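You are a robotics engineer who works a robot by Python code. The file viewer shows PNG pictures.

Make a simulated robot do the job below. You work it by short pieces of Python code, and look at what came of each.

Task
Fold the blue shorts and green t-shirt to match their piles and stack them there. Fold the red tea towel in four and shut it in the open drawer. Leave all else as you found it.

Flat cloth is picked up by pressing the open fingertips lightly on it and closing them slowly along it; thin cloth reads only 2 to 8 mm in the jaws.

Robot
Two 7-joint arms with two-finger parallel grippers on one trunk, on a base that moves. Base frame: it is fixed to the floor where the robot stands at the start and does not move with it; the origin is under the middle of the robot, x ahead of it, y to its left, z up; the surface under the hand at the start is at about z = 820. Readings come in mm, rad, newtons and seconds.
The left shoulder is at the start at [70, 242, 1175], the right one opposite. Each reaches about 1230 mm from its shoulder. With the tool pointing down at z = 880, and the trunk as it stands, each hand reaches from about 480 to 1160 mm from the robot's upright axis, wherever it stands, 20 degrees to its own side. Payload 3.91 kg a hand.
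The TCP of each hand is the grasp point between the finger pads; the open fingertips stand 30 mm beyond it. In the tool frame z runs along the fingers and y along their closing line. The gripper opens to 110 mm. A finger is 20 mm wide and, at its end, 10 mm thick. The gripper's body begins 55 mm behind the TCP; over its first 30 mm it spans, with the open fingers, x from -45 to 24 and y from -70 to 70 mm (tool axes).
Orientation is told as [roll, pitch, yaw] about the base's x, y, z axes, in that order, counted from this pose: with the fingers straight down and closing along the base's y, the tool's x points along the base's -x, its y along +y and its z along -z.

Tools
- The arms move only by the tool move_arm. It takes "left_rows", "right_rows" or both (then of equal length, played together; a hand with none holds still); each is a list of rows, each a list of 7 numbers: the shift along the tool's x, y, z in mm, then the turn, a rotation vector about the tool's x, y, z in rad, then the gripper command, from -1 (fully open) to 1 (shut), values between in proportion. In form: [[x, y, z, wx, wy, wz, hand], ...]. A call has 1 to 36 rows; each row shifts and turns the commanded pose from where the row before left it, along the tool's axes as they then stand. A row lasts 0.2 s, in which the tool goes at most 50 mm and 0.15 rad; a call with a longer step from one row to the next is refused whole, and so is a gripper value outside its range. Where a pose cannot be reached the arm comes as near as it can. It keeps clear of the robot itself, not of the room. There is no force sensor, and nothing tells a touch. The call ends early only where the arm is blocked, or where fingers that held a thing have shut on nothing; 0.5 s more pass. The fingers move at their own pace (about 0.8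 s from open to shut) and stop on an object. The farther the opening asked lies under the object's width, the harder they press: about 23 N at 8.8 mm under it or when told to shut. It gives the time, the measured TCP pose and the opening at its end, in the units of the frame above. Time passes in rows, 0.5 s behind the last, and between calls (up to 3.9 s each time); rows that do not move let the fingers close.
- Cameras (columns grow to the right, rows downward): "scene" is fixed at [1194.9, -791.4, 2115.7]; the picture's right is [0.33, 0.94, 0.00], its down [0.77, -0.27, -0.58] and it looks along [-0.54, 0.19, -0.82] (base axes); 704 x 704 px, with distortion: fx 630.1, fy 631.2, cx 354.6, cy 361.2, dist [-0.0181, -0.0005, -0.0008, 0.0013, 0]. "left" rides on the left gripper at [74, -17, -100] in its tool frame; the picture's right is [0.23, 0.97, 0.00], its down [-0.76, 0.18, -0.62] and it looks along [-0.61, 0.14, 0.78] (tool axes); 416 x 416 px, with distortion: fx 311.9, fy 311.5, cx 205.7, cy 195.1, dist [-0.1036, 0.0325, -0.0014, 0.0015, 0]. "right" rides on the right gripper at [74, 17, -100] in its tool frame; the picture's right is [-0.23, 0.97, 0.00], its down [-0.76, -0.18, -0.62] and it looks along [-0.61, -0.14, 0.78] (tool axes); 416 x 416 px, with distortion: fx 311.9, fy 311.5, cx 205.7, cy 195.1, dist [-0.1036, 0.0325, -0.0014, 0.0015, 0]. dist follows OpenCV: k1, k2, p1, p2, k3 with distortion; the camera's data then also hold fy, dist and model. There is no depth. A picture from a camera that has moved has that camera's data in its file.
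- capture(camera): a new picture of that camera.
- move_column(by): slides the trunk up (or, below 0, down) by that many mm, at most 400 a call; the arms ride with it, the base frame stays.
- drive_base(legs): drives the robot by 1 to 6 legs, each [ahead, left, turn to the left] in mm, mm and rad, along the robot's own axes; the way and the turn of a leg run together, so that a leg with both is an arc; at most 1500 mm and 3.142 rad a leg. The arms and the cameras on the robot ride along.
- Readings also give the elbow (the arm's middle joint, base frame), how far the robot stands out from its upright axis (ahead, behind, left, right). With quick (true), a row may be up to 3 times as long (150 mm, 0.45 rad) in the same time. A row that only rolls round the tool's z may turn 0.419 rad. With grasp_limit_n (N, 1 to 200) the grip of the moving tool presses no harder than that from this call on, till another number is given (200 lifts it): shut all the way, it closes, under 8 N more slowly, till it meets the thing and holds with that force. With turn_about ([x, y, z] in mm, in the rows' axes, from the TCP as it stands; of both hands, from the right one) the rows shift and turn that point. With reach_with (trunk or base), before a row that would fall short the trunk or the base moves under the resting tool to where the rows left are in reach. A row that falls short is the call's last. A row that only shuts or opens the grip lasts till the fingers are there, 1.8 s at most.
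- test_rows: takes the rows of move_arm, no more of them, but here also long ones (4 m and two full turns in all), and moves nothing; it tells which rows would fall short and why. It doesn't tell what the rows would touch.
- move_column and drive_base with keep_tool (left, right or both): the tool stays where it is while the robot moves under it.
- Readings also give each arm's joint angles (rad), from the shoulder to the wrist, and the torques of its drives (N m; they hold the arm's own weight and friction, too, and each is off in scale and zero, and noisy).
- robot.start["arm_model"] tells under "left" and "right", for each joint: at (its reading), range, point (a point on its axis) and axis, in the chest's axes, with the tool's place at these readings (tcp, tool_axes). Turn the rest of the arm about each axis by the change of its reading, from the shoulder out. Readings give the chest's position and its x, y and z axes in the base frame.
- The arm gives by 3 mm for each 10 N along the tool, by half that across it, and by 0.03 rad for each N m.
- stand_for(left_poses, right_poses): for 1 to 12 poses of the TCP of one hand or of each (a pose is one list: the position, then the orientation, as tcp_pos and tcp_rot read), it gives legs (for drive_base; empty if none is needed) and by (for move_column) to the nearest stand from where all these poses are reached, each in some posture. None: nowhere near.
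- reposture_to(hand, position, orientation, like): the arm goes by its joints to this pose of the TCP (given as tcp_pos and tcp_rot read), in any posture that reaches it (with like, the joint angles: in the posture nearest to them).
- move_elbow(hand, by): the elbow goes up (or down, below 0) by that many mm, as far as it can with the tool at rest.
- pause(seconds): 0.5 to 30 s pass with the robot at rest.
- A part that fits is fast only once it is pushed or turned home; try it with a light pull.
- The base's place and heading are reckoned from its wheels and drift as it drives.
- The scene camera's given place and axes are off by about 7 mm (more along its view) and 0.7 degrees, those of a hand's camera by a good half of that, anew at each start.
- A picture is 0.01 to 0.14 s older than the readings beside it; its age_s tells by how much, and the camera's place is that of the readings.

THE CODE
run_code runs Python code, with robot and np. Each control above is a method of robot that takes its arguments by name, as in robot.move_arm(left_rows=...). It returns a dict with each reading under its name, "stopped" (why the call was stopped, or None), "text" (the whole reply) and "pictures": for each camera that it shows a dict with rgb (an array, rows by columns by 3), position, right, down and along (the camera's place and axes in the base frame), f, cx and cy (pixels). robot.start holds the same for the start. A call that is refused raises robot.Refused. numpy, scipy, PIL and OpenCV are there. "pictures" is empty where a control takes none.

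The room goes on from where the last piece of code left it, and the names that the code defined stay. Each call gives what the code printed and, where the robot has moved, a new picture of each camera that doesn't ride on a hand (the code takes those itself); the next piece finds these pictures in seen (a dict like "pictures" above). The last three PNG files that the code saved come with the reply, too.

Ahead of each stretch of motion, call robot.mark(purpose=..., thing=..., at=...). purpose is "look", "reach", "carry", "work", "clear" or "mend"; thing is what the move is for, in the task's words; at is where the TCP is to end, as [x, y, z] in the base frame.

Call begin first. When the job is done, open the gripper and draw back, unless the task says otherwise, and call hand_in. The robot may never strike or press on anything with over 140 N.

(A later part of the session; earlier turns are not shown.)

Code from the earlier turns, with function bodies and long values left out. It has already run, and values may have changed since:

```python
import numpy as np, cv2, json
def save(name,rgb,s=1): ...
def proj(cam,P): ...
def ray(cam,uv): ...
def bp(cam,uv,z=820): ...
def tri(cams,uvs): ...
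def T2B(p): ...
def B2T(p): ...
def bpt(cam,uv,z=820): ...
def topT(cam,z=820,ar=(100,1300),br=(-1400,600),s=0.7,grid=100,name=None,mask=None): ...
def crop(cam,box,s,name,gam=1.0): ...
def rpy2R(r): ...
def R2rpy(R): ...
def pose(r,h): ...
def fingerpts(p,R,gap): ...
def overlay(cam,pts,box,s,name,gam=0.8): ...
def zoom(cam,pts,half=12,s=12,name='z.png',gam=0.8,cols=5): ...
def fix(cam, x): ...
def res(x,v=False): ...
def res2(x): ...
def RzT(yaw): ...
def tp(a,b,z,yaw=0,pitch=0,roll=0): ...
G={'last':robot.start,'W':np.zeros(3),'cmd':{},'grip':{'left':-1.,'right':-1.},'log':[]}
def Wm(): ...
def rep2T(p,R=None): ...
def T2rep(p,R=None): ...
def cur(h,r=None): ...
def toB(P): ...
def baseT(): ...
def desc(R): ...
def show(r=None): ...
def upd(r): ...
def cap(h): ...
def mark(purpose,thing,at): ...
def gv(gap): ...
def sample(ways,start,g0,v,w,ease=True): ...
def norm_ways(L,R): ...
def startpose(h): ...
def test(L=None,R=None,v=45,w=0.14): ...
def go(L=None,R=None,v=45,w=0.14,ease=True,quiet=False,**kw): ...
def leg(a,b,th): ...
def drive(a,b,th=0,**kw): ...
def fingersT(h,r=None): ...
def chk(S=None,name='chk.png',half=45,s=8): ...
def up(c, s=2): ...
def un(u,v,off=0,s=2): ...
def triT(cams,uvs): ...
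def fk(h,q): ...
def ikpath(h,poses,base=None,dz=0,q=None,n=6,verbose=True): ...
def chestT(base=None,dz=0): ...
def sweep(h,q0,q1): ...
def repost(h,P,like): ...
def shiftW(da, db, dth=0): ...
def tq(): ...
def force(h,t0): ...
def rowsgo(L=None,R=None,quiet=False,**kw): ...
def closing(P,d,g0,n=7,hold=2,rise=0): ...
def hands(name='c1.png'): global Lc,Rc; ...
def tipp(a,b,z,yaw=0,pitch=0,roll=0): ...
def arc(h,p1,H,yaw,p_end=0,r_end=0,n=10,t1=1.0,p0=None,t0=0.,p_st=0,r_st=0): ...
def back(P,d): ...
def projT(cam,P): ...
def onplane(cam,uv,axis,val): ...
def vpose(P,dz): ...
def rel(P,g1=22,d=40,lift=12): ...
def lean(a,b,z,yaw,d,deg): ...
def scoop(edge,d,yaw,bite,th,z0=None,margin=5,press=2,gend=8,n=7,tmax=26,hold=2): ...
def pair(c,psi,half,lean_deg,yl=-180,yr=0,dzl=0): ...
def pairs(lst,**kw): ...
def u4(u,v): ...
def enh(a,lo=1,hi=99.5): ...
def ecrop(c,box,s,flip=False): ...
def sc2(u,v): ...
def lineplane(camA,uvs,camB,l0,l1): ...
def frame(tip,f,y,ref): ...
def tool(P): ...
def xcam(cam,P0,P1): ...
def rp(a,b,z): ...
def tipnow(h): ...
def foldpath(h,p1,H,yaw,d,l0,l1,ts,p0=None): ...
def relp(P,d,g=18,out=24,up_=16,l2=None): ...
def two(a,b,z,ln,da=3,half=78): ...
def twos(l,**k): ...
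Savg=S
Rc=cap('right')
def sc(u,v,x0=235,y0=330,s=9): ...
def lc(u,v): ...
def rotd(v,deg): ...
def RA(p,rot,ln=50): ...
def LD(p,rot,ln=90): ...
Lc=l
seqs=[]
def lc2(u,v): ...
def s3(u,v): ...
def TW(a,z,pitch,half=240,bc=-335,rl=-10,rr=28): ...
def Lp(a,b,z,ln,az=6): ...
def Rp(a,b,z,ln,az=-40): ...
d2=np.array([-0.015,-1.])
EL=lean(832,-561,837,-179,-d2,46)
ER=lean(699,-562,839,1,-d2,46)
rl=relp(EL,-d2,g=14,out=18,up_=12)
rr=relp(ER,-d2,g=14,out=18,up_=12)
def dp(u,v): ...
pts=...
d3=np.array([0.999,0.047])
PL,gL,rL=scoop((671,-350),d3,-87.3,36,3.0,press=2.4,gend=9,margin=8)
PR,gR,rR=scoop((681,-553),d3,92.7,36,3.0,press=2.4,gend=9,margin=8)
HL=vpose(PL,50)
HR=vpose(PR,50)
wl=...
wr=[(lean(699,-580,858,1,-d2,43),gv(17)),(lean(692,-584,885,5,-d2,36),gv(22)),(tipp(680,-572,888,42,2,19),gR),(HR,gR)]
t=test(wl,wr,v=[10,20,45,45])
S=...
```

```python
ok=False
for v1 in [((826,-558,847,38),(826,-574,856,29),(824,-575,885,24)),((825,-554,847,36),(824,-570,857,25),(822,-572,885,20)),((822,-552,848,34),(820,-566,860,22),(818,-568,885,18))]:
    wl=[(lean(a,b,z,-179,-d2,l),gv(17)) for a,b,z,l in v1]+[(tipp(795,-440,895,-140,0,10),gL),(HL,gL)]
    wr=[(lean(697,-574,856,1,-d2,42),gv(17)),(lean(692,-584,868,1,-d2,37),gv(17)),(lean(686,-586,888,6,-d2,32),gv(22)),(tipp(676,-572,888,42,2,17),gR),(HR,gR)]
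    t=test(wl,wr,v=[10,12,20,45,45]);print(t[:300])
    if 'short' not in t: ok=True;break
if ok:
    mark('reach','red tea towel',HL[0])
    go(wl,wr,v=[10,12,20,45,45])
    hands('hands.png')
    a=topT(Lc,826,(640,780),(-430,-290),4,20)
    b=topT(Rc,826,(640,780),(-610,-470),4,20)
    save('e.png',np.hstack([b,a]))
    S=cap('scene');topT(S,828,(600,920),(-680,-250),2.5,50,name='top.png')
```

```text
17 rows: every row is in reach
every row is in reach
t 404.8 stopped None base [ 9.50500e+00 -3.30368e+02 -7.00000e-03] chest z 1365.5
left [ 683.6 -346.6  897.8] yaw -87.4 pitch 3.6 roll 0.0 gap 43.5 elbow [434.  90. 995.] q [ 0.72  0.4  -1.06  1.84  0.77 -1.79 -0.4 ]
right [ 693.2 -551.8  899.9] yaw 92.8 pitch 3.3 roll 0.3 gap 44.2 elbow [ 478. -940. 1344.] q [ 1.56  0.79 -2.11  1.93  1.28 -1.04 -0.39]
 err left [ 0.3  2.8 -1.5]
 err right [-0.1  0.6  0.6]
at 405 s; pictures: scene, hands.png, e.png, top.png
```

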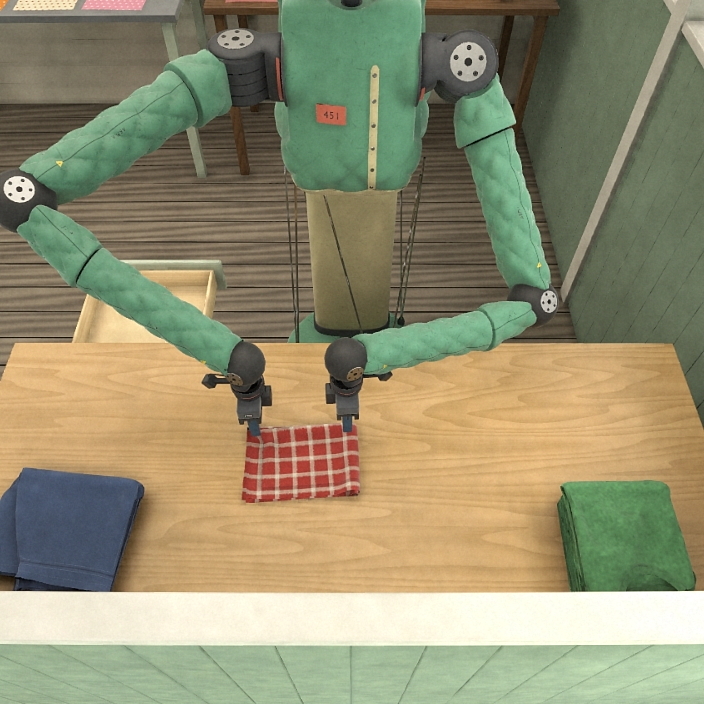

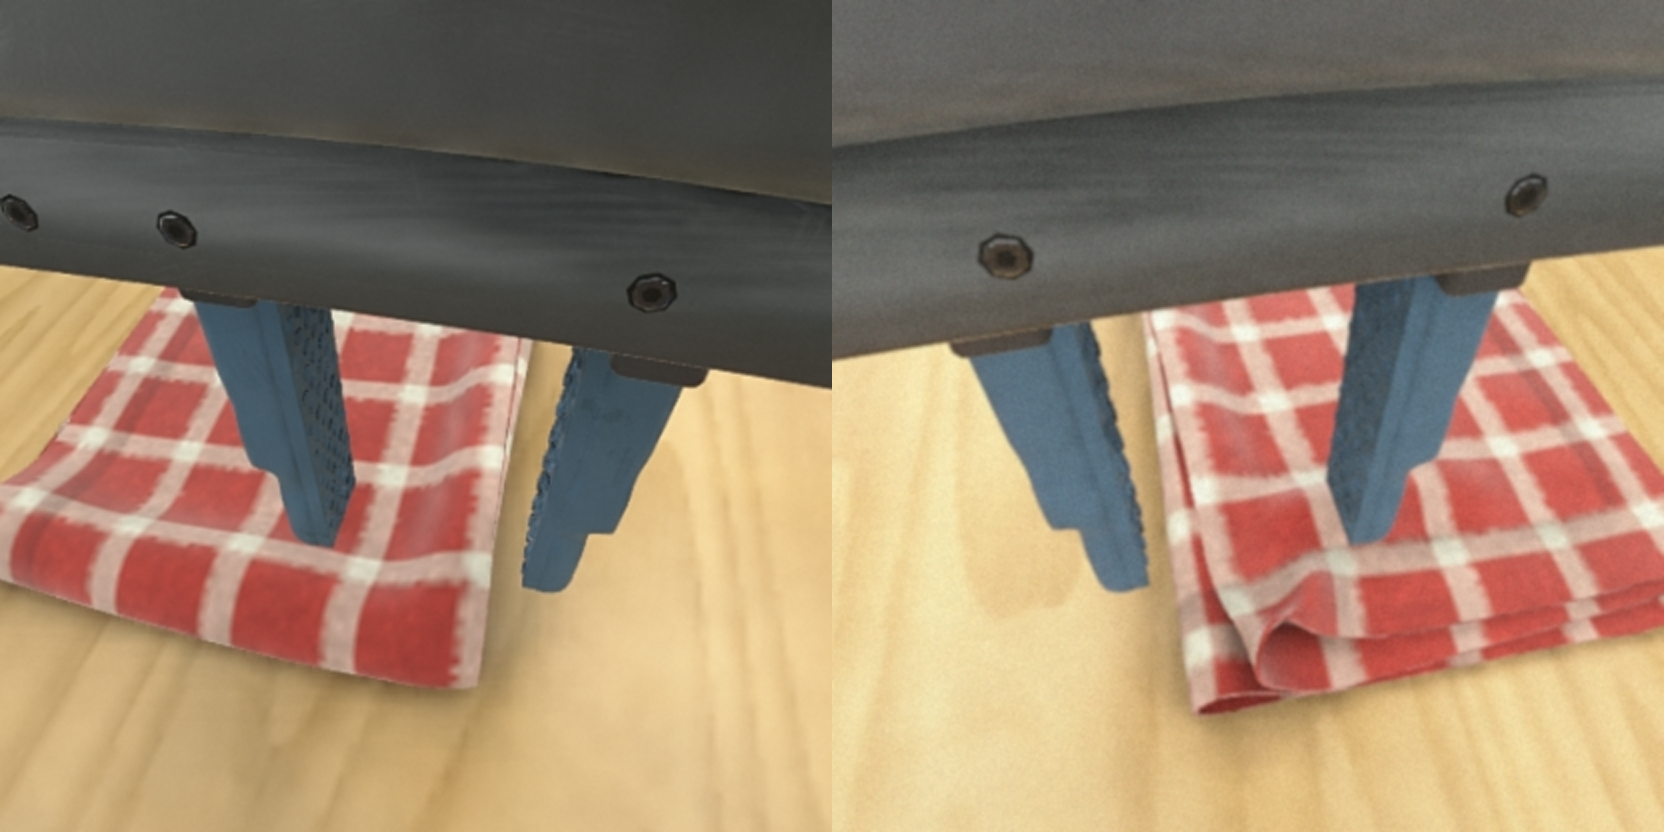

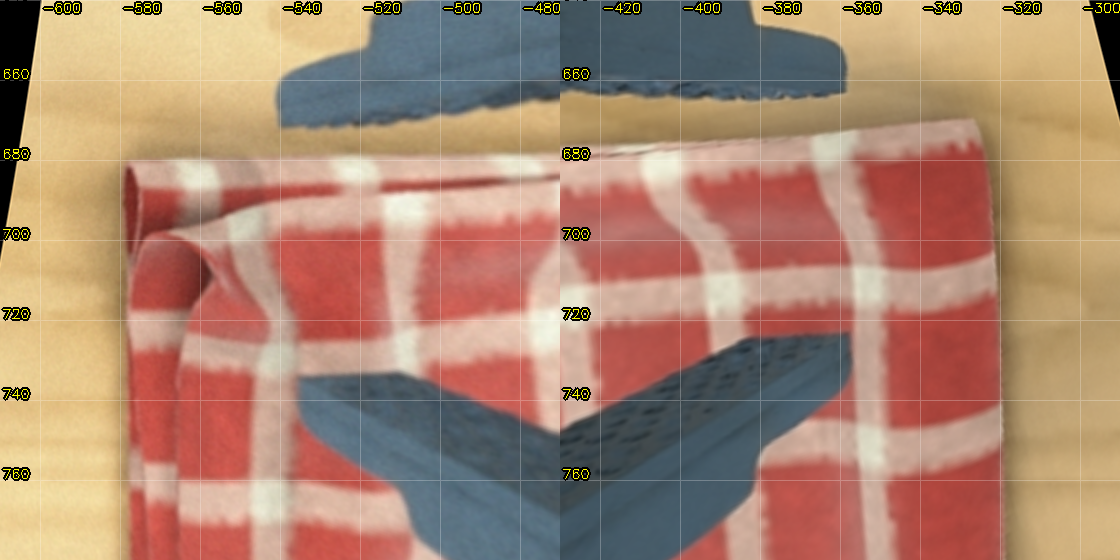

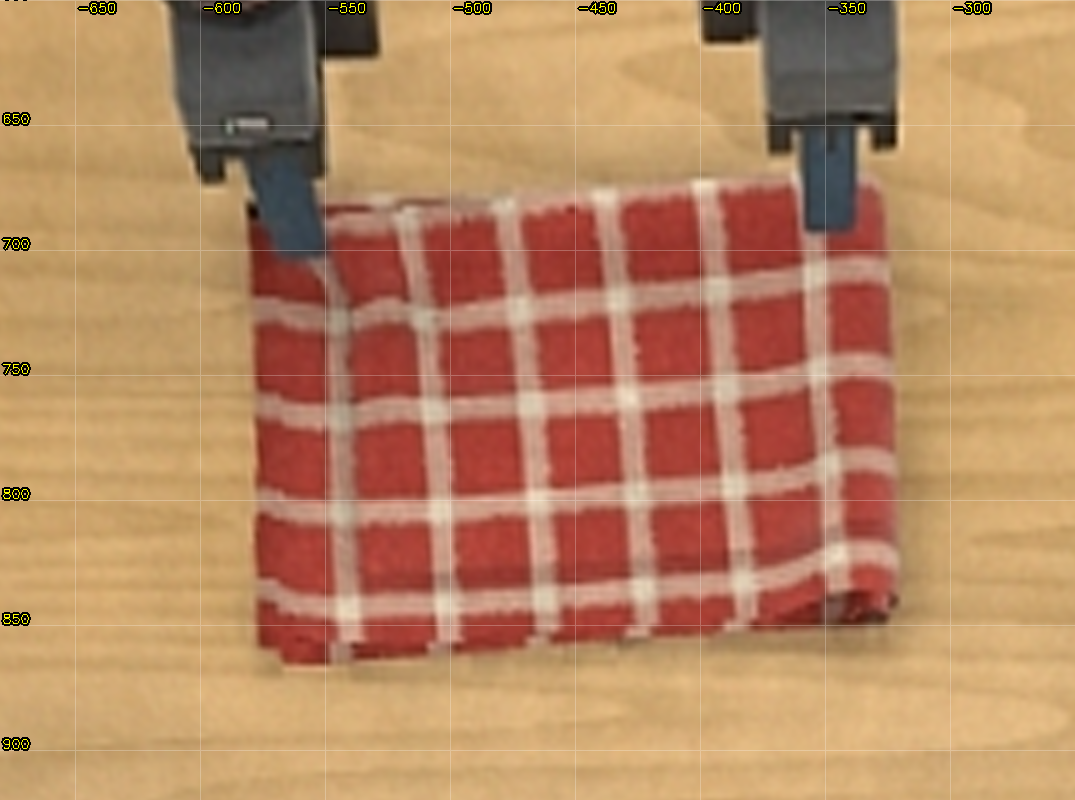

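```python
PL,gL,rL=scoop((672,-354),d3,-87.3,37,3.0,press=2.4,gend=9,margin=7)
PR,gR,rR=scoop((680,-543),d3,92.7,42,3.0,press=2.4,gend=9,margin=7)
print(test([(vpose(PL,16),gL),PL],[(vpose(PR,16),gR),PR],v=[22,8])[:200])
ikpath('left',[PL,rL[-1][0]])
mark('reach','red tea towel',PL[0])
go([(vpose(PL,16),gL),PL],[(vpose(PR,16),gR),PR],v=[22,8],quiet=True)
rowsgo(rL,rR)
hands('hands.png');print(tipnow('left'),tipnow('right'))
```

```text
5 rows: every row is in reach
every row is in reach
left [ 685. -353.  849.] err 0.1 0.00 q [ 0.68  0.37 -1.07  1.75  0.71 -1.73 -0.44] elb [424.  75. 974.] sw 723
left [ 699. -353.  849.] err 0.0 0.00 q [ 0.68  0.38 -1.09  1.77  0.6  -1.67 -0.43] elb [423.  80. 975.] sw 716
t 408.2 stopped None base [ 9.59900e+00 -3.30335e+02 -7.00000e-03] chest z 1364.4
left [ 700.3 -350.8  853. ] yaw -87.4 pitch 11.6 roll -0.1 gap 5.0 elbow [424.  92. 985.] q [ 0.7   0.41 -1.12  1.8   0.61 -1.65 -0.41]
right [ 711.4 -539.1  852.3] yaw 92.9 pitch 10.7 roll 0.4 gap 6.0 elbow [ 490. -923. 1311.] q [ 1.49  0.75 -2.11  1.89  1.08 -0.97 -0.28]
[ 704.54381256 -352.46890972  819.75625   ] [ 717.53828816 -541.23393439  819.75625   ]
at 408 s; pictures: scene, hands.png
```

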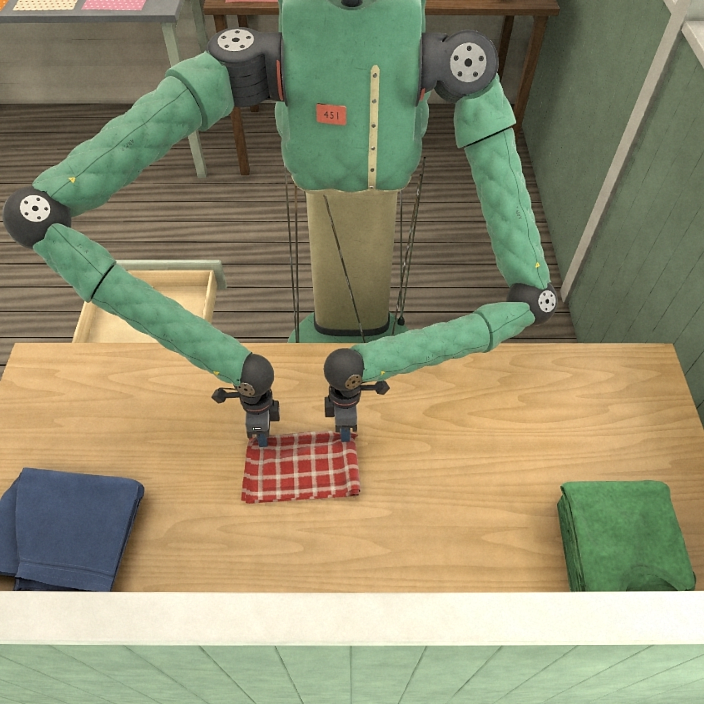

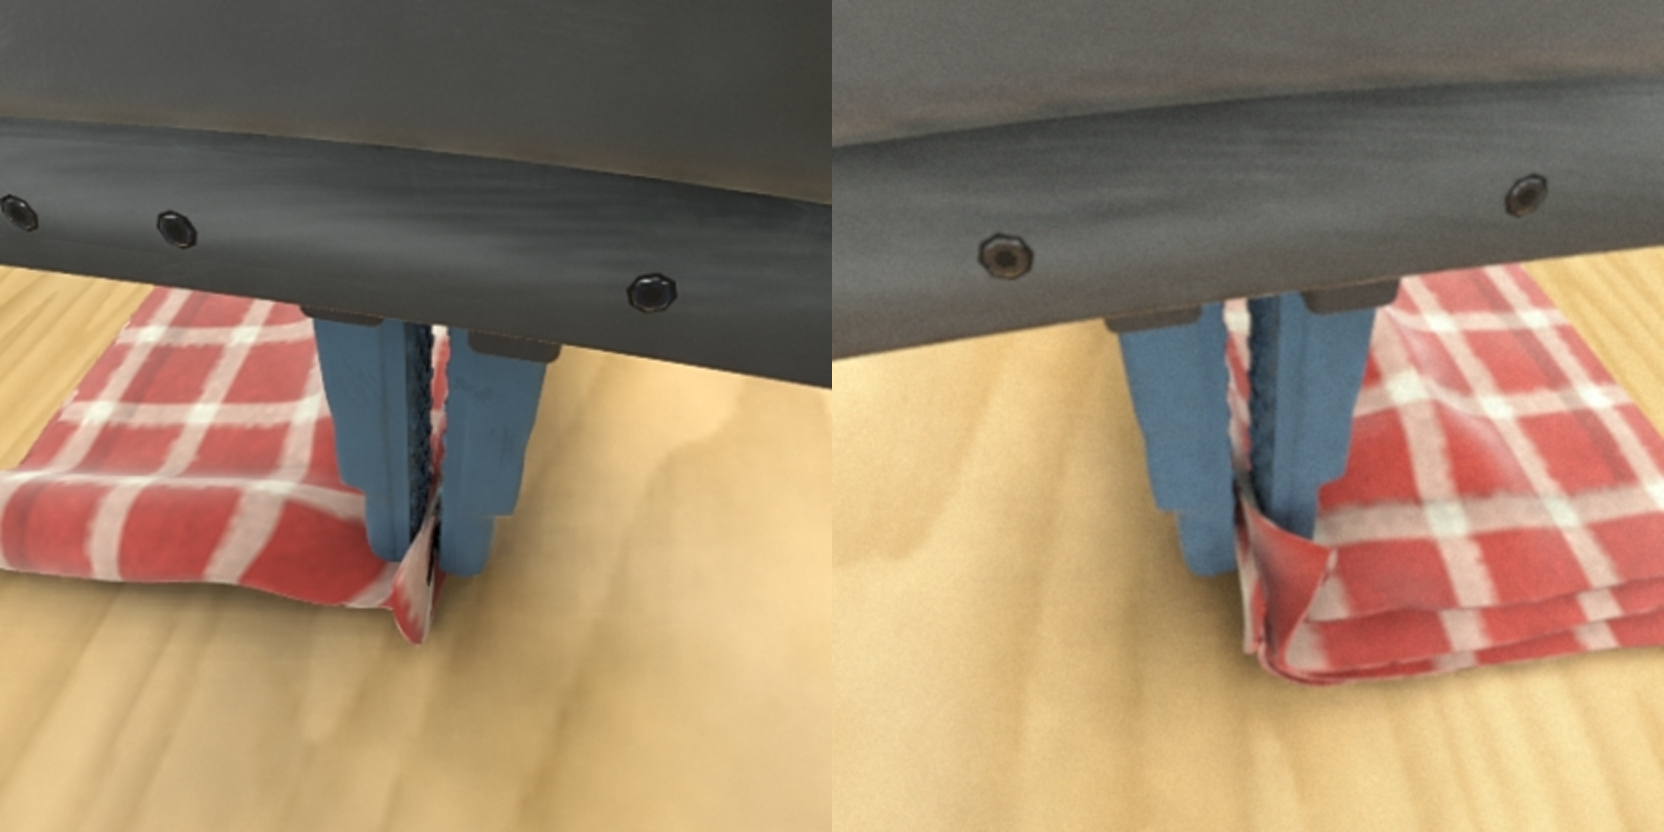

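```python
def TD(a,b,z,ln,rot=0,half=94.3):
    e=rotd((0,1),rot);f=rotd((1,0),rot)
    l=np.array([a,b])+e*half-f*2.2;r=np.array([a,b])-e*half+f*2.2
    return lean(l[0],l[1],z,-90+rot,f,ln),lean(r[0],r[1],z,90+rot,f,ln)
def TDs(seq):
    o=[TD(*x) for x in seq];return [x[0] for x in o],[x[1] for x in o]
wl,wr=TDs([(718,-447,860,14,2.4),(738,-447,940,17,1.2),(742,-447,1020,18,0)])
t=test(wl,wr,v=28);print(t[:400]);q=ikpath('left',wl)
print('legs of other tables',[onplane(Savg,[p],2,0)[0].tolist() for p in [(201,176),(244,173),(508,174),(217,109)]])
print('floor at left border',onplane(Savg,[(0,200),(0,340)],2,0).tolist())
if 'short' not in t:
    mark('carry','red tea towel',wl[-1][0])
    go(wl,wr,v=28)
    hands('hands.png')
    print(G['last']['stands out'])
```

```text
9 rows: every row is in reach
every row is in reach
left [ 705. -353.  889.] err 0.0 0.00 q [ 0.73  0.4  -1.11  1.82  0.61 -1.69 -0.4 ] elb [440.  88. 995.] sw 698
left [ 725. -353.  969.] err 0.1 0.00 q [ 0.82  0.4  -1.09  1.87  0.65 -1.75 -0.41] elb [ 471.   89. 1028.] sw 678
left [ 731. -353. 1049.] err 0.1 0.00 q [ 0.92  0.4  -1.07  1.92  0.74 -1.83 -0.39] elb [ 503.   90. 1069.] sw 659
legs of other tables [[-1241.2, -1109.1, 0.0], [-1264.9, -889.6, 0.0], [-1261.0, 477.2, 0.0], [-1825.2, -1098.3, 0.0]]
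floor at left border [[-1060.7, -2093.4, 0.0], [-188.9, -1813.9, 0.0]]
t 410.4 stopped None base [ 9.50500e+00 -3.30368e+02 -7.00000e-03] chest z 1363.6
left [ 730.1 -350.1 1048.6] yaw -90.0 pitch 18.0 roll -0.2 gap 3.5 elbow [ 491.   88. 1054.] q [ 0.88  0.4  -1.02  1.95  0.71 -1.86 -0.41]
right [ 734.9 -539.2 1049.6] yaw 90.3 pitch 17.8 roll 0.2 gap 5.0 elbow [ 458. -959. 1411.] q [ 1.73  0.84 -2.03  2.06  1.18 -1.12 -0.26]
 err left [-0.5  2.6  0.1]
 err right [-0.1  2.1  1.1]
[760.0, 270.0, 510.0, 720.0]
at 412 s; pictures: scene, hands.png
```

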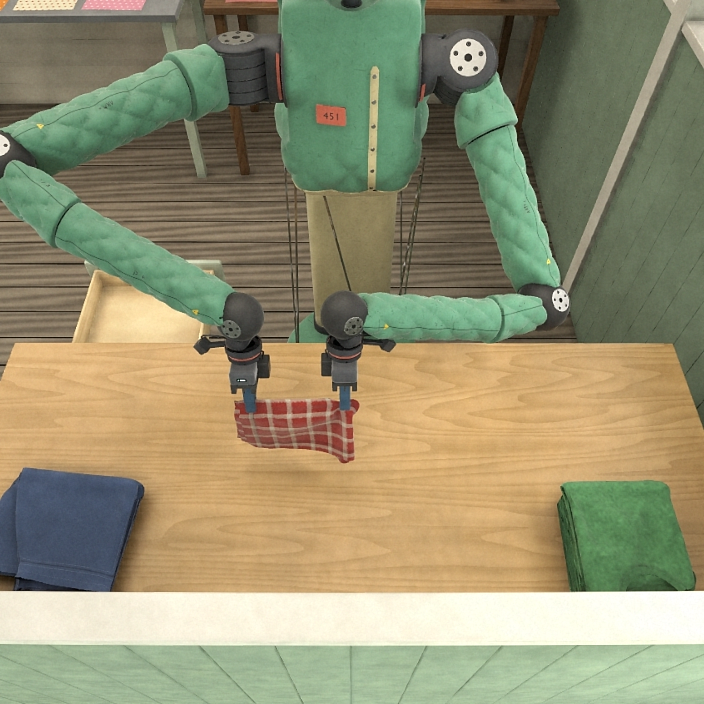

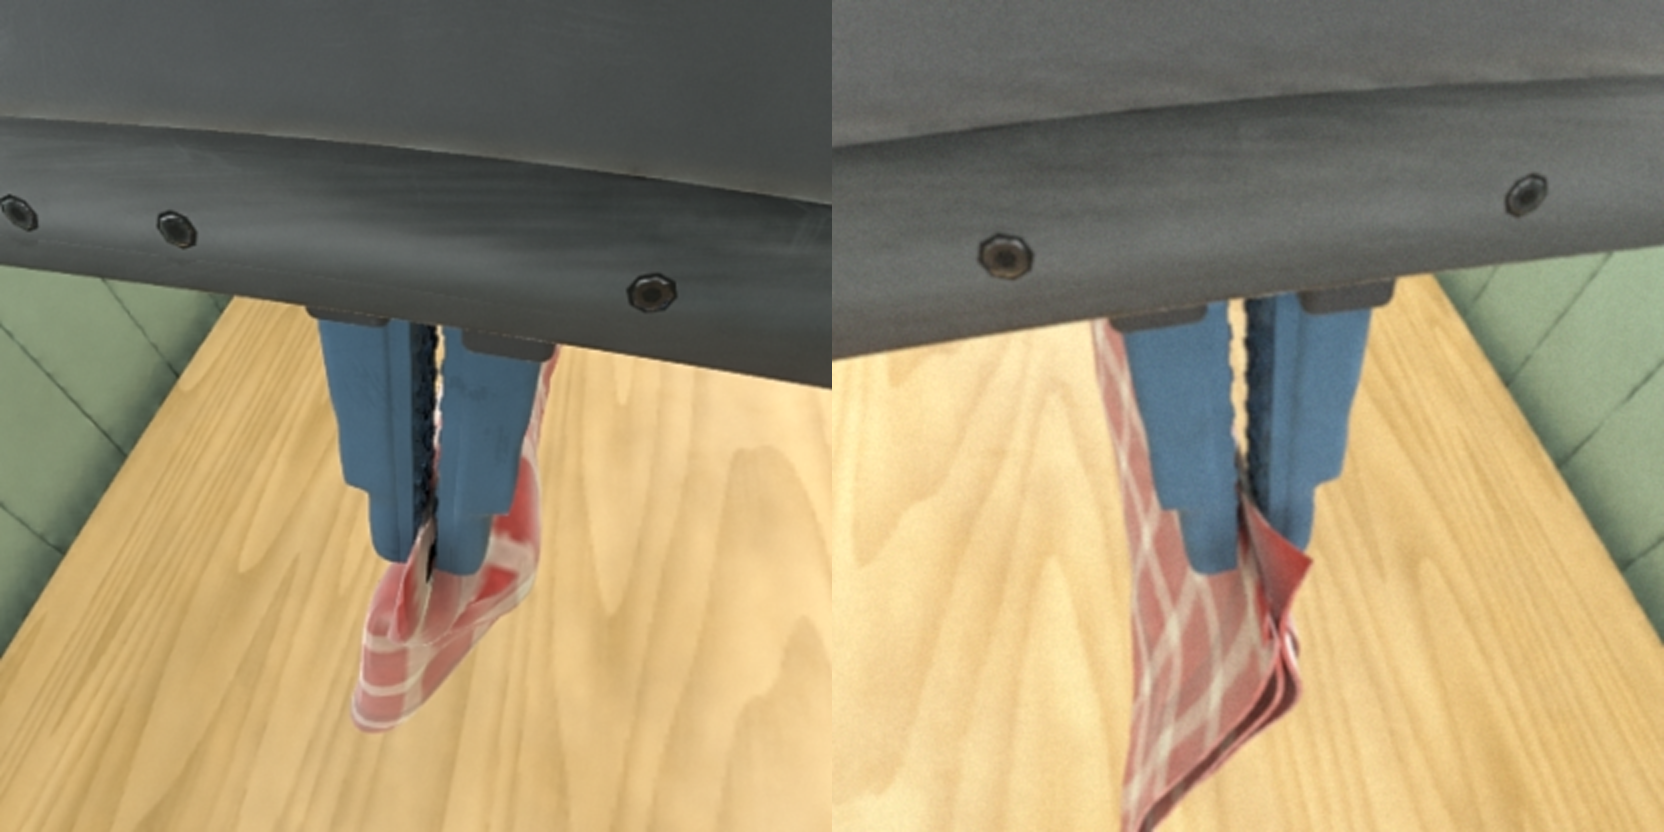

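```python
wl,wr=TDs([(365,-911,900,18),(375,-911,858,18),(330,-911,810,22),(250,-911,715,28)])
ikpath('left',wl,base=(-380,-794,0));ikpath('right',wr,base=(-380,-794,0))
mark('carry','red tea towel',(345,-911,1049))
drive(-380,-794,0.0)
S=cap('scene');chk(S);hands('hands.png')
```

```text
left [ 354. -817.  929.] err 0.0 0.00 q [ 0.73  0.36 -1.02  1.8   0.54 -1.71 -0.52] elb [  56. -393.  990.] sw 704
left [ 364. -817.  887.] err 0.0 0.00 q [ 0.71  0.35 -1.04  1.74  0.51 -1.64 -0.54] elb [  46. -397.  980.] sw 728
left [ 317. -817.  838.] err 0.1 0.00 q [ 0.62  0.38 -1.09  1.8   0.38 -1.57 -0.48] elb [   8. -380.  955.] sw 704
left [ 234. -817.  741.] err 0.0 0.00 q [ 0.48  0.43 -1.2   1.83  0.14 -1.43 -0.36] elb [ -61. -360.  919.] sw 692
right [  358. -1005.   929.] err 0.0 0.00 q [ 1.57  0.79 -2.08  1.92  1.03 -0.99 -0.21] elb [   98. -1397.  1347.] sw 657
right [  368. -1005.   887.] err 0.0 0.00 q [ 1.52  0.76 -2.09  1.86  1.   -0.95 -0.21] elb [  107. -1384.  1324.] sw 684
right [  321. -1005.   838.] err 0.2 0.00 q [ 1.43  0.78 -2.11  1.92  0.75 -0.95 -0.04] elb [   94. -1394.  1288.] sw 657
right [  238. -1005.   741.] err 0.0 0.00 q [ 1.22  0.79 -2.13  1.95  0.35 -0.99  0.2 ] elb [   66. -1398.  1209.] sw 644
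t 416.1 stopped None base [-3.79713e+02 -7.92274e+02 -1.20000e-02] chest z 1363.7
left [ 338.6 -814.7 1048.5] yaw -90.1 pitch 18.1 roll -0.3 gap 3.5 elbow [ 101. -376. 1054.] q [ 0.88  0.4  -1.02  1.95  0.71 -1.86 -0.41]
right [  342.7 -1003.4  1049.6] yaw 90.2 pitch 17.9 roll 0.2 gap 5.0 elbow [   66. -1422.  1410.] q [ 1.73  0.84 -2.03  2.06  1.18 -1.12 -0.25]
left 105 219
right 26 220
at 418 s; pictures: scene, chk.png, hands.png
```

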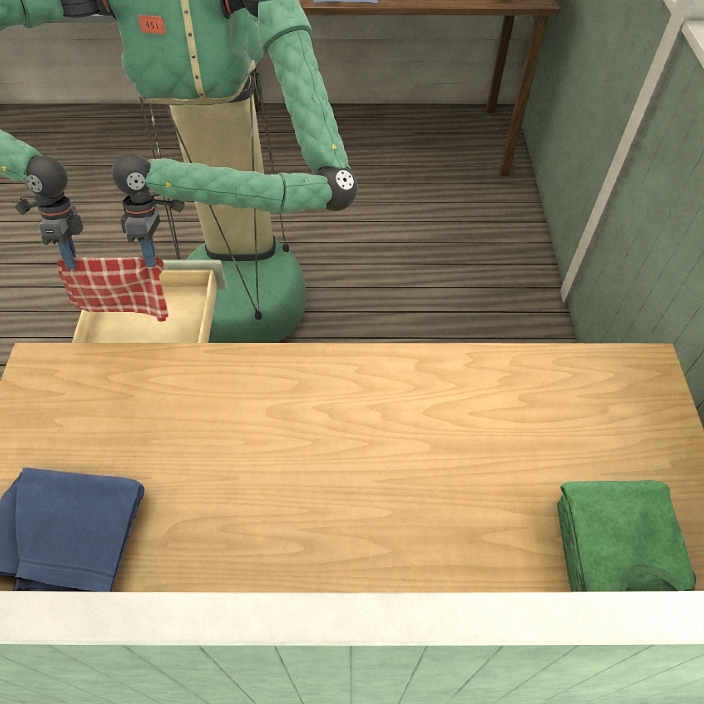

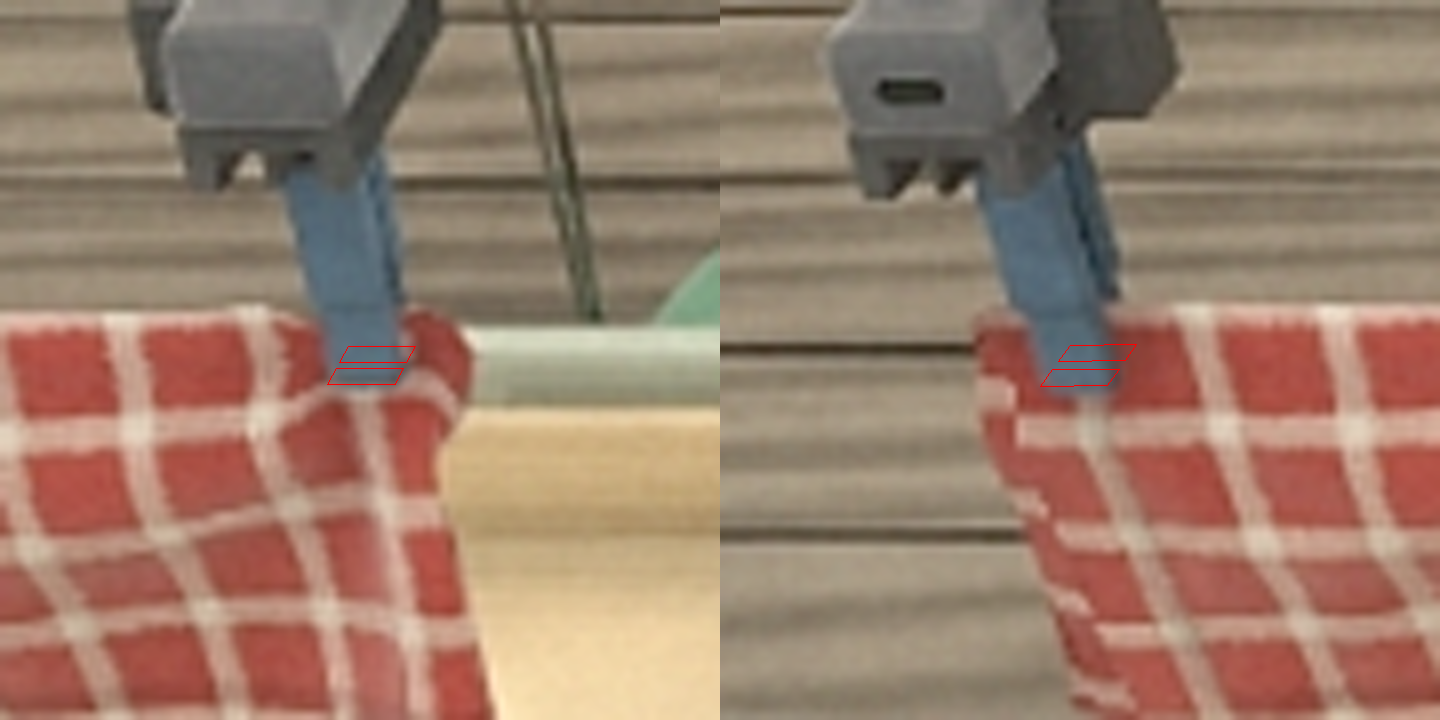

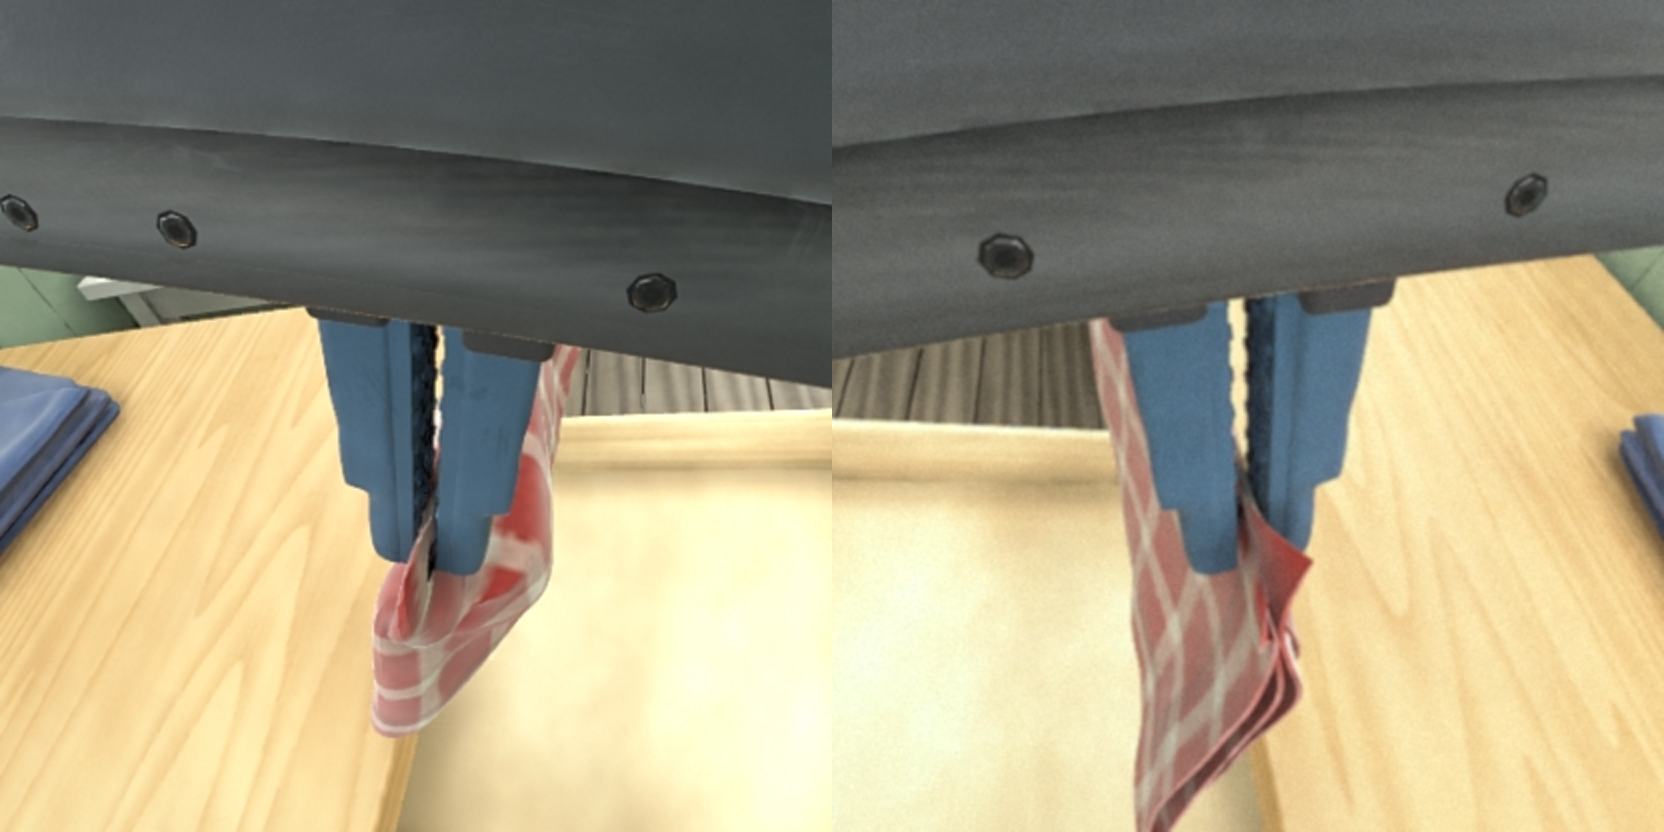

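```python
def bz(c1,uv1,c2,uv2):
    o1=B2T(c1['position']);d1=B2T(ray(c1,[uv1]))[0];o2=B2T(c2['position']);d2_=B2T(ray(c2,[uv2]))[0]
    t=np.linalg.solve(np.array([d1[1:],-d2_[1:]]).T,(o2-o1)[1:]);return (o1+d1*t[0]).round(1),(o2+d2_*t[1]).round(1)
a=cv2.resize(up(Lc)[380:520,540:832],None,fx=3,fy=3,interpolation=cv2.INTER_CUBIC).astype(float)
b=cv2.resize(up(Rc)[380:520,0:292],None,fx=3,fy=3,interpolation=cv2.INTER_CUBIC).astype(float)
save('e.png',(np.vstack([a,b])/255)**2.5*255)
crop(Savg,(60,250,240,350),7,'drawer.png',2.2)
print('R wall outer top',bz(Lc,un(700,413),Savg,dp(143,400)))
print('R wall floor',bz(Lc,un(700,468),Savg,dp(218,430)))
print('L wall outer top',bz(Rc,un(950,424,832),Savg,dp(884,400)))
print('table edge',onplane(Lc,[un(407,790)],2,820),onplane(Rc,[un(1273,790,832)],2,820))
```

```text
R wall outer top (array([  271.2, -1085.6,   763.7]), array([  263.9, -1085.6,   763.7]))
R wall floor (array([  271. , -1073.7,   711.1]), array([  238.7, -1073.7,   711.1]))
L wall outer top (array([ 261.5, -741. ,  760.4]), array([ 261.1, -741. ,  760.4]))
table edge [[ 417.  -788.5  820. ]] [[  426.8 -1025.6   820. ]]
at 418 s; pictures: e.png, drawer.png
```

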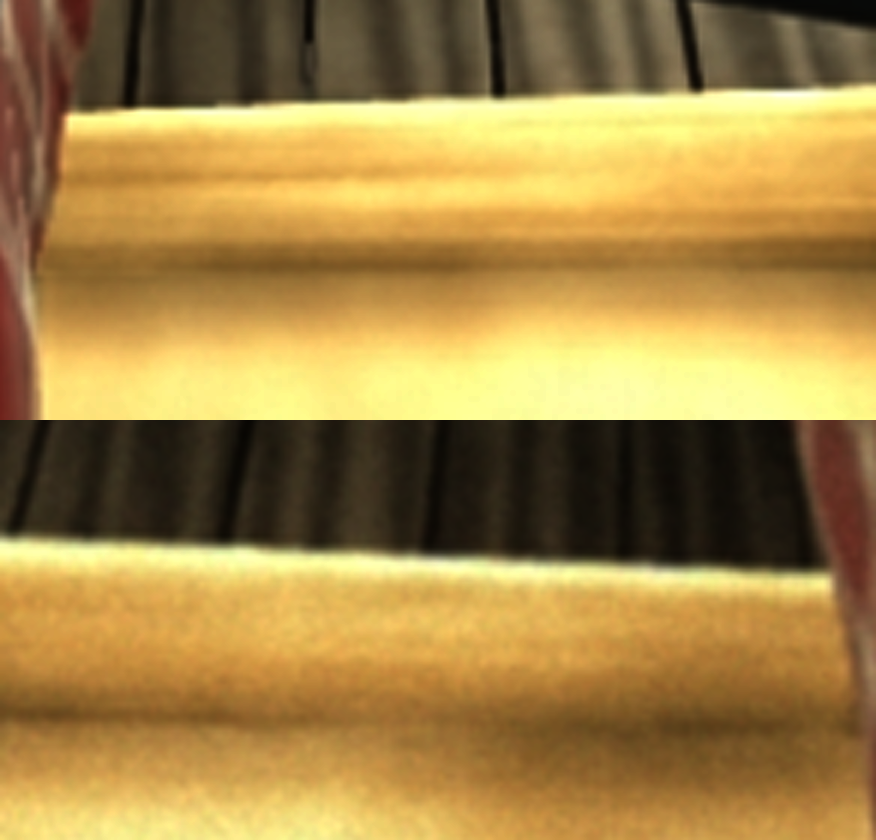

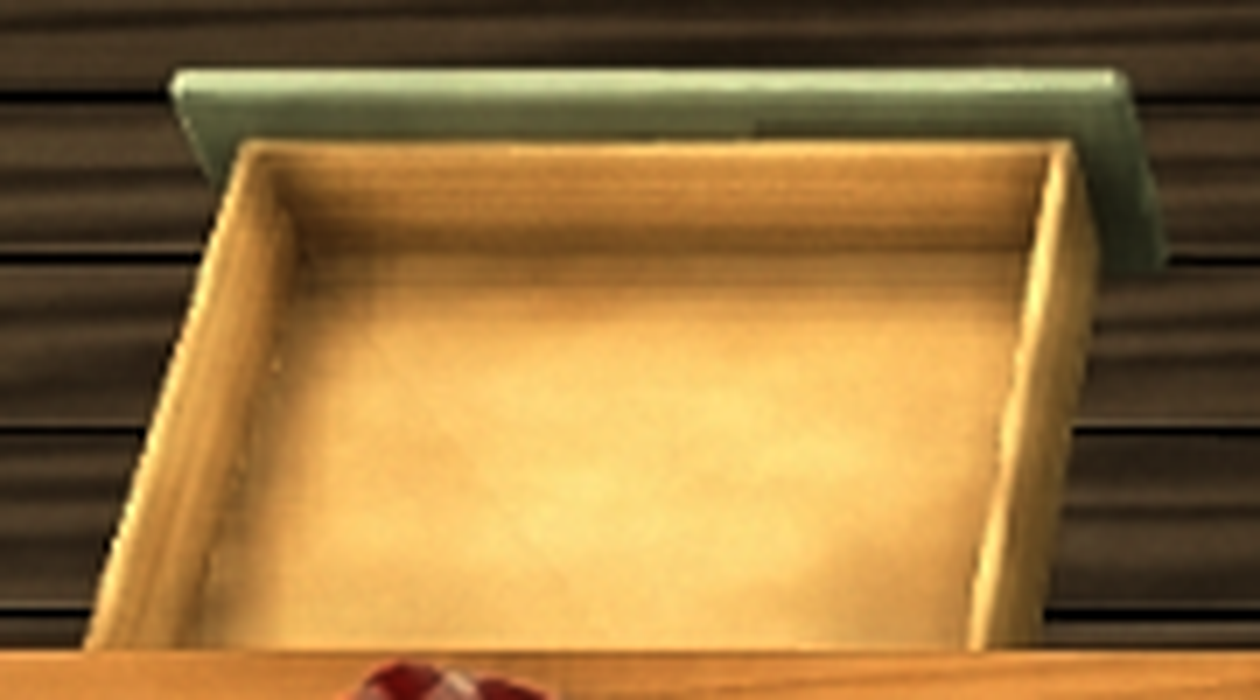

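```python
print('L floor',onplane(Rc,[un(950,479,832)],1,-751),'R floor',onplane(Lc,[un(700,468)],1,-1076))
Lhi,Rhi=Lc,Rc
wl,wr=TDs([(366,-910,935,18),(388,-910,874,19),(366,-910,846,21),(321,-910,806,24),(281,-910,764,26),(263,-910,742,27)])
t=test(wl,wr,v=25);print(t[:400])
if 'short' not in t:
    mark('carry','red tea towel',wl[-1][0])
    go(wl,wr,v=[30,22,18,22,22,14])
    S=cap('scene');crop(S,(60,230,240,360),6,'crop.png');hands('hands.png')
```

```text
L floor [[ 259.9 -751.   706.1]] R floor [[  270.9 -1076.    708.2]]
15 rows: every row is in reach
every row is in reach
t 422.4 stopped None base [-3.79618e+02 -7.92241e+02 -1.00000e-02] chest z 1362.8
left [ 248.4 -814.7  767.9] yaw -90.1 pitch 26.8 roll -0.2 gap 3.5 elbow [ -27. -346.  948.] q [ 0.57  0.46 -1.25  1.87  0.23 -1.46 -0.31]
right [  252.3 -1003.    767.6] yaw 90.1 pitch 26.6 roll 0.2 gap 4.8 elbow [   64. -1403.  1228.] q [ 1.28  0.79 -2.12  1.98  0.44 -1.    0.15]
 err left [ 1.2  1.  -0.8]
 err right [ 0.7  1.3 -1.1]
at 423 s; pictures: scene, crop.png, hands.png
```

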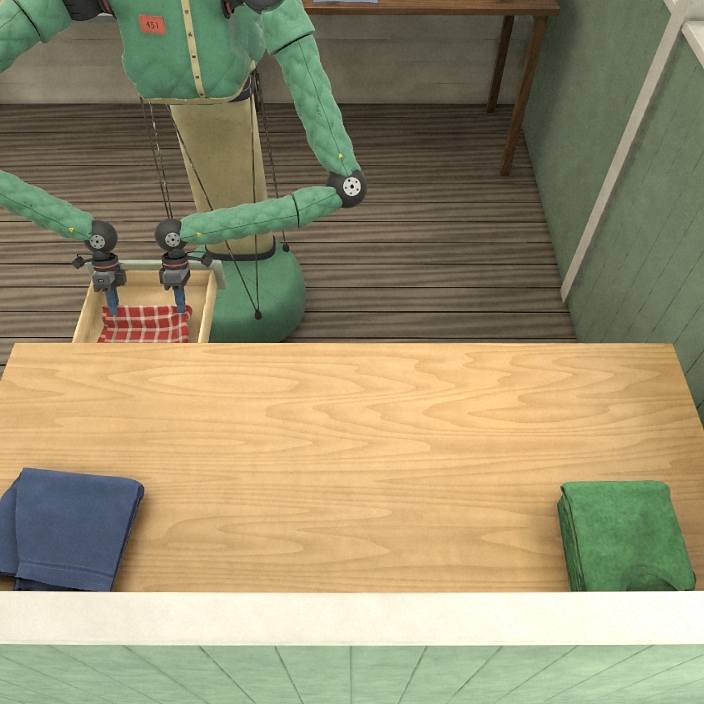

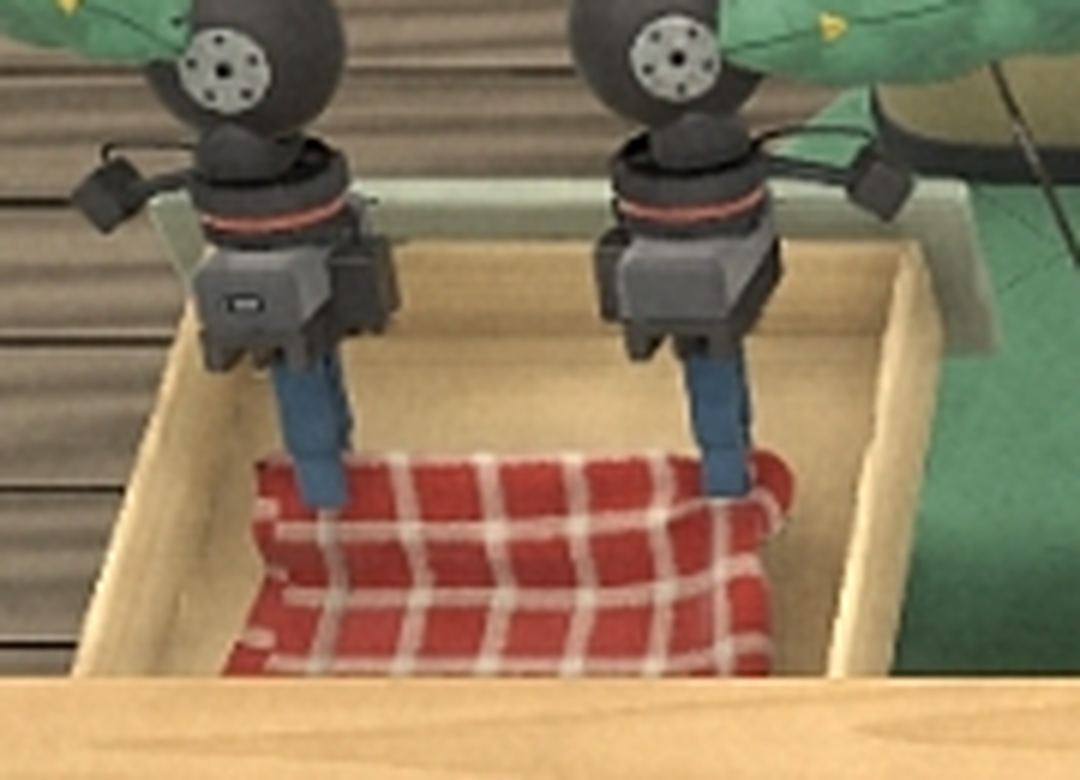

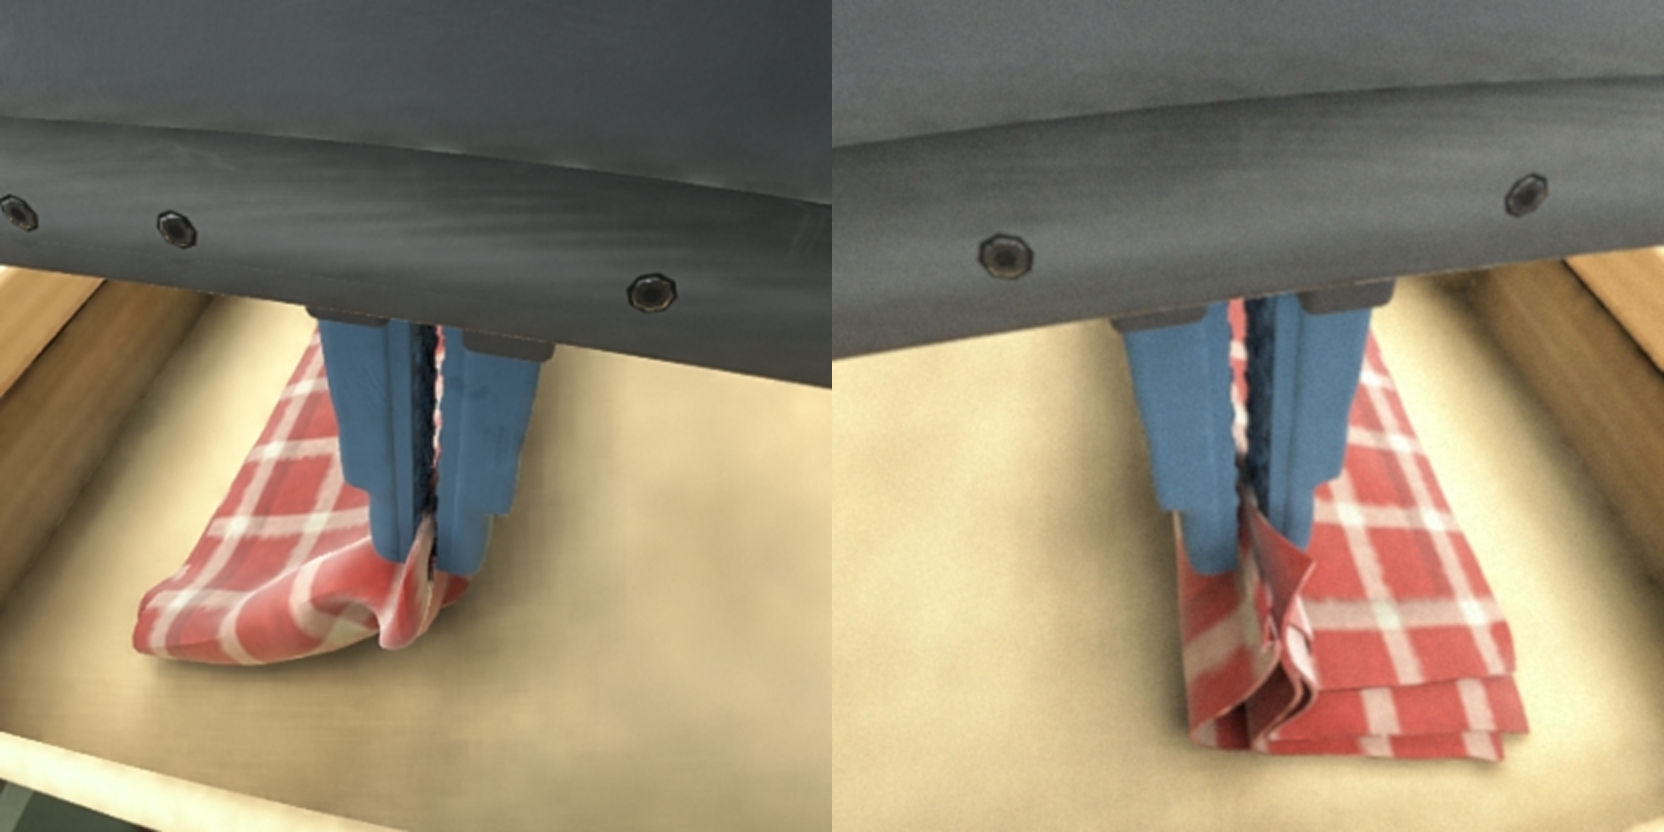

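```python
a=topT(Lc,711,(200,480),(-940,-730),3,20)
b=topT(Rc,711,(200,480),(-1100,-890),3,20)
save('e.png',np.hstack([b,a]))
# floor height from stripe crossings seen by scene and right camera
def s6(u,v): return sc(u,v,60,230,6)
print(triT([S,Rc],[s6(325,662),un(1385,613,832)]),triT([S,Rc],[s6(410,662),un(1355,520,832)]))
print(triT([S,Rc],[s6(325,662),un(1473,612,832)]))
```

```text
(array([  336.3, -1004.5,   703.5]), array([1., 1.])) (array([ 337.6, -966.3,  703.3]), array([3.1, 3.1]))
(array([  351.7, -1005.3,   720. ]), array([9.9, 9.9]))
at 423 s; pictures: e.png
```

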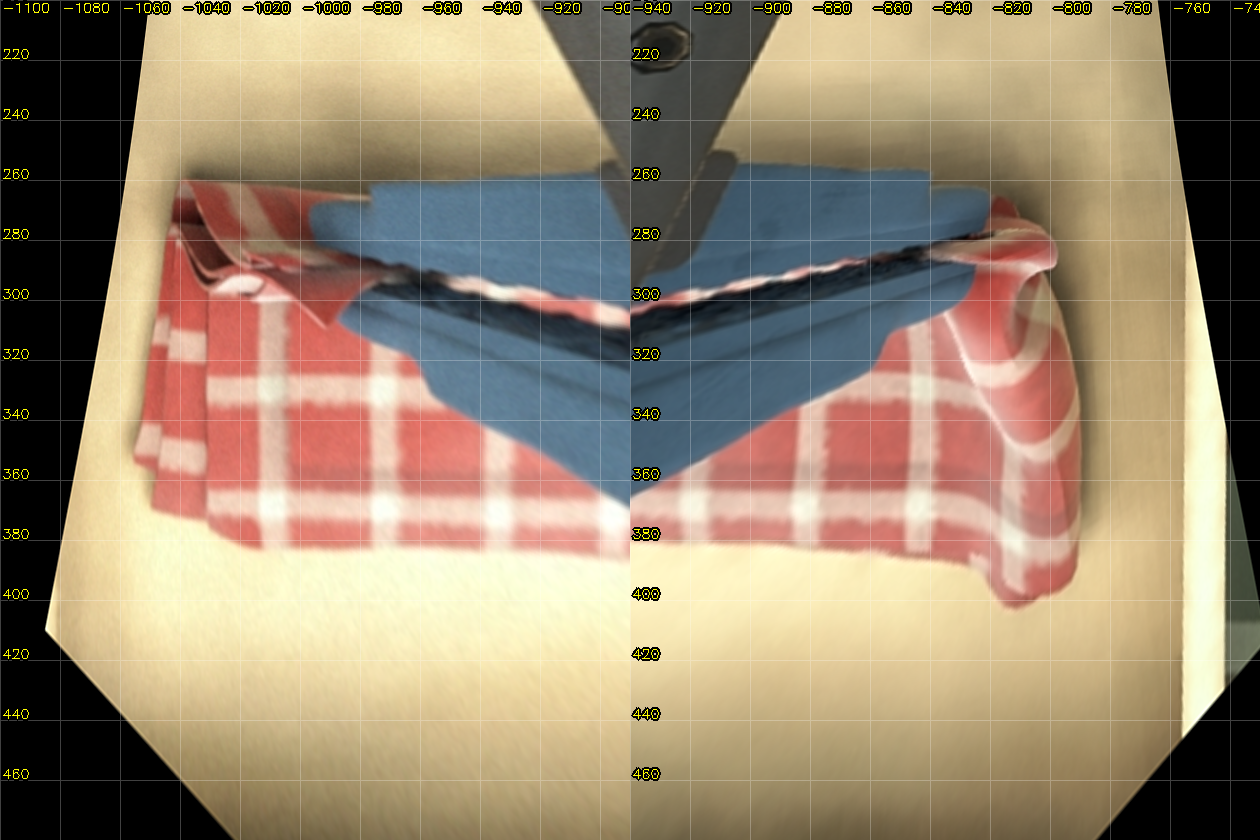

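```python
wl,wr=TDs([(237,-910,745,20),(214,-910,739,14),(205,-910,729,12)])
t=test(wl,wr,v=14);print(t[:400])
if 'short' not in t:
    mark('carry','red tea towel',wl[-1][0])
    go(wl,wr,v=14)
    S=cap('scene');crop(S,(60,230,240,360),6,'crop.png');hands('hands.png')
    a=topT(Lc,709,(120,420),(-940,-730),3,20)
    b=topT(Rc,709,(120,420),(-1100,-890),3,20)
    save('e.png',np.hstack([b,a]))
```

```text
6 rows: every row is in reach
every row is in reach
t 424.1 stopped None base [-3.79618e+02 -7.92241e+02 -1.00000e-02] chest z 1363.3
left [ 197.  -814.6  757.3] yaw -90.1 pitch 11.8 roll -0.1 gap 3.5 elbow [ -37. -349.  940.] q [ 0.54  0.45 -1.22  1.89  0.46 -1.57 -0.35]
right [  201.6 -1003.2   757.3] yaw 90.1 pitch 12.1 roll 0.2 gap 4.8 elbow [   71. -1400.  1241.] q [ 1.31  0.78 -2.16  2.    0.74 -0.97  0.02]
 err left [ 0.4  1.1 -1. ]
 err right [ 0.7  1.1 -1. ]
at 424 s; pictures: scene, crop.png, hands.png, e.png
```

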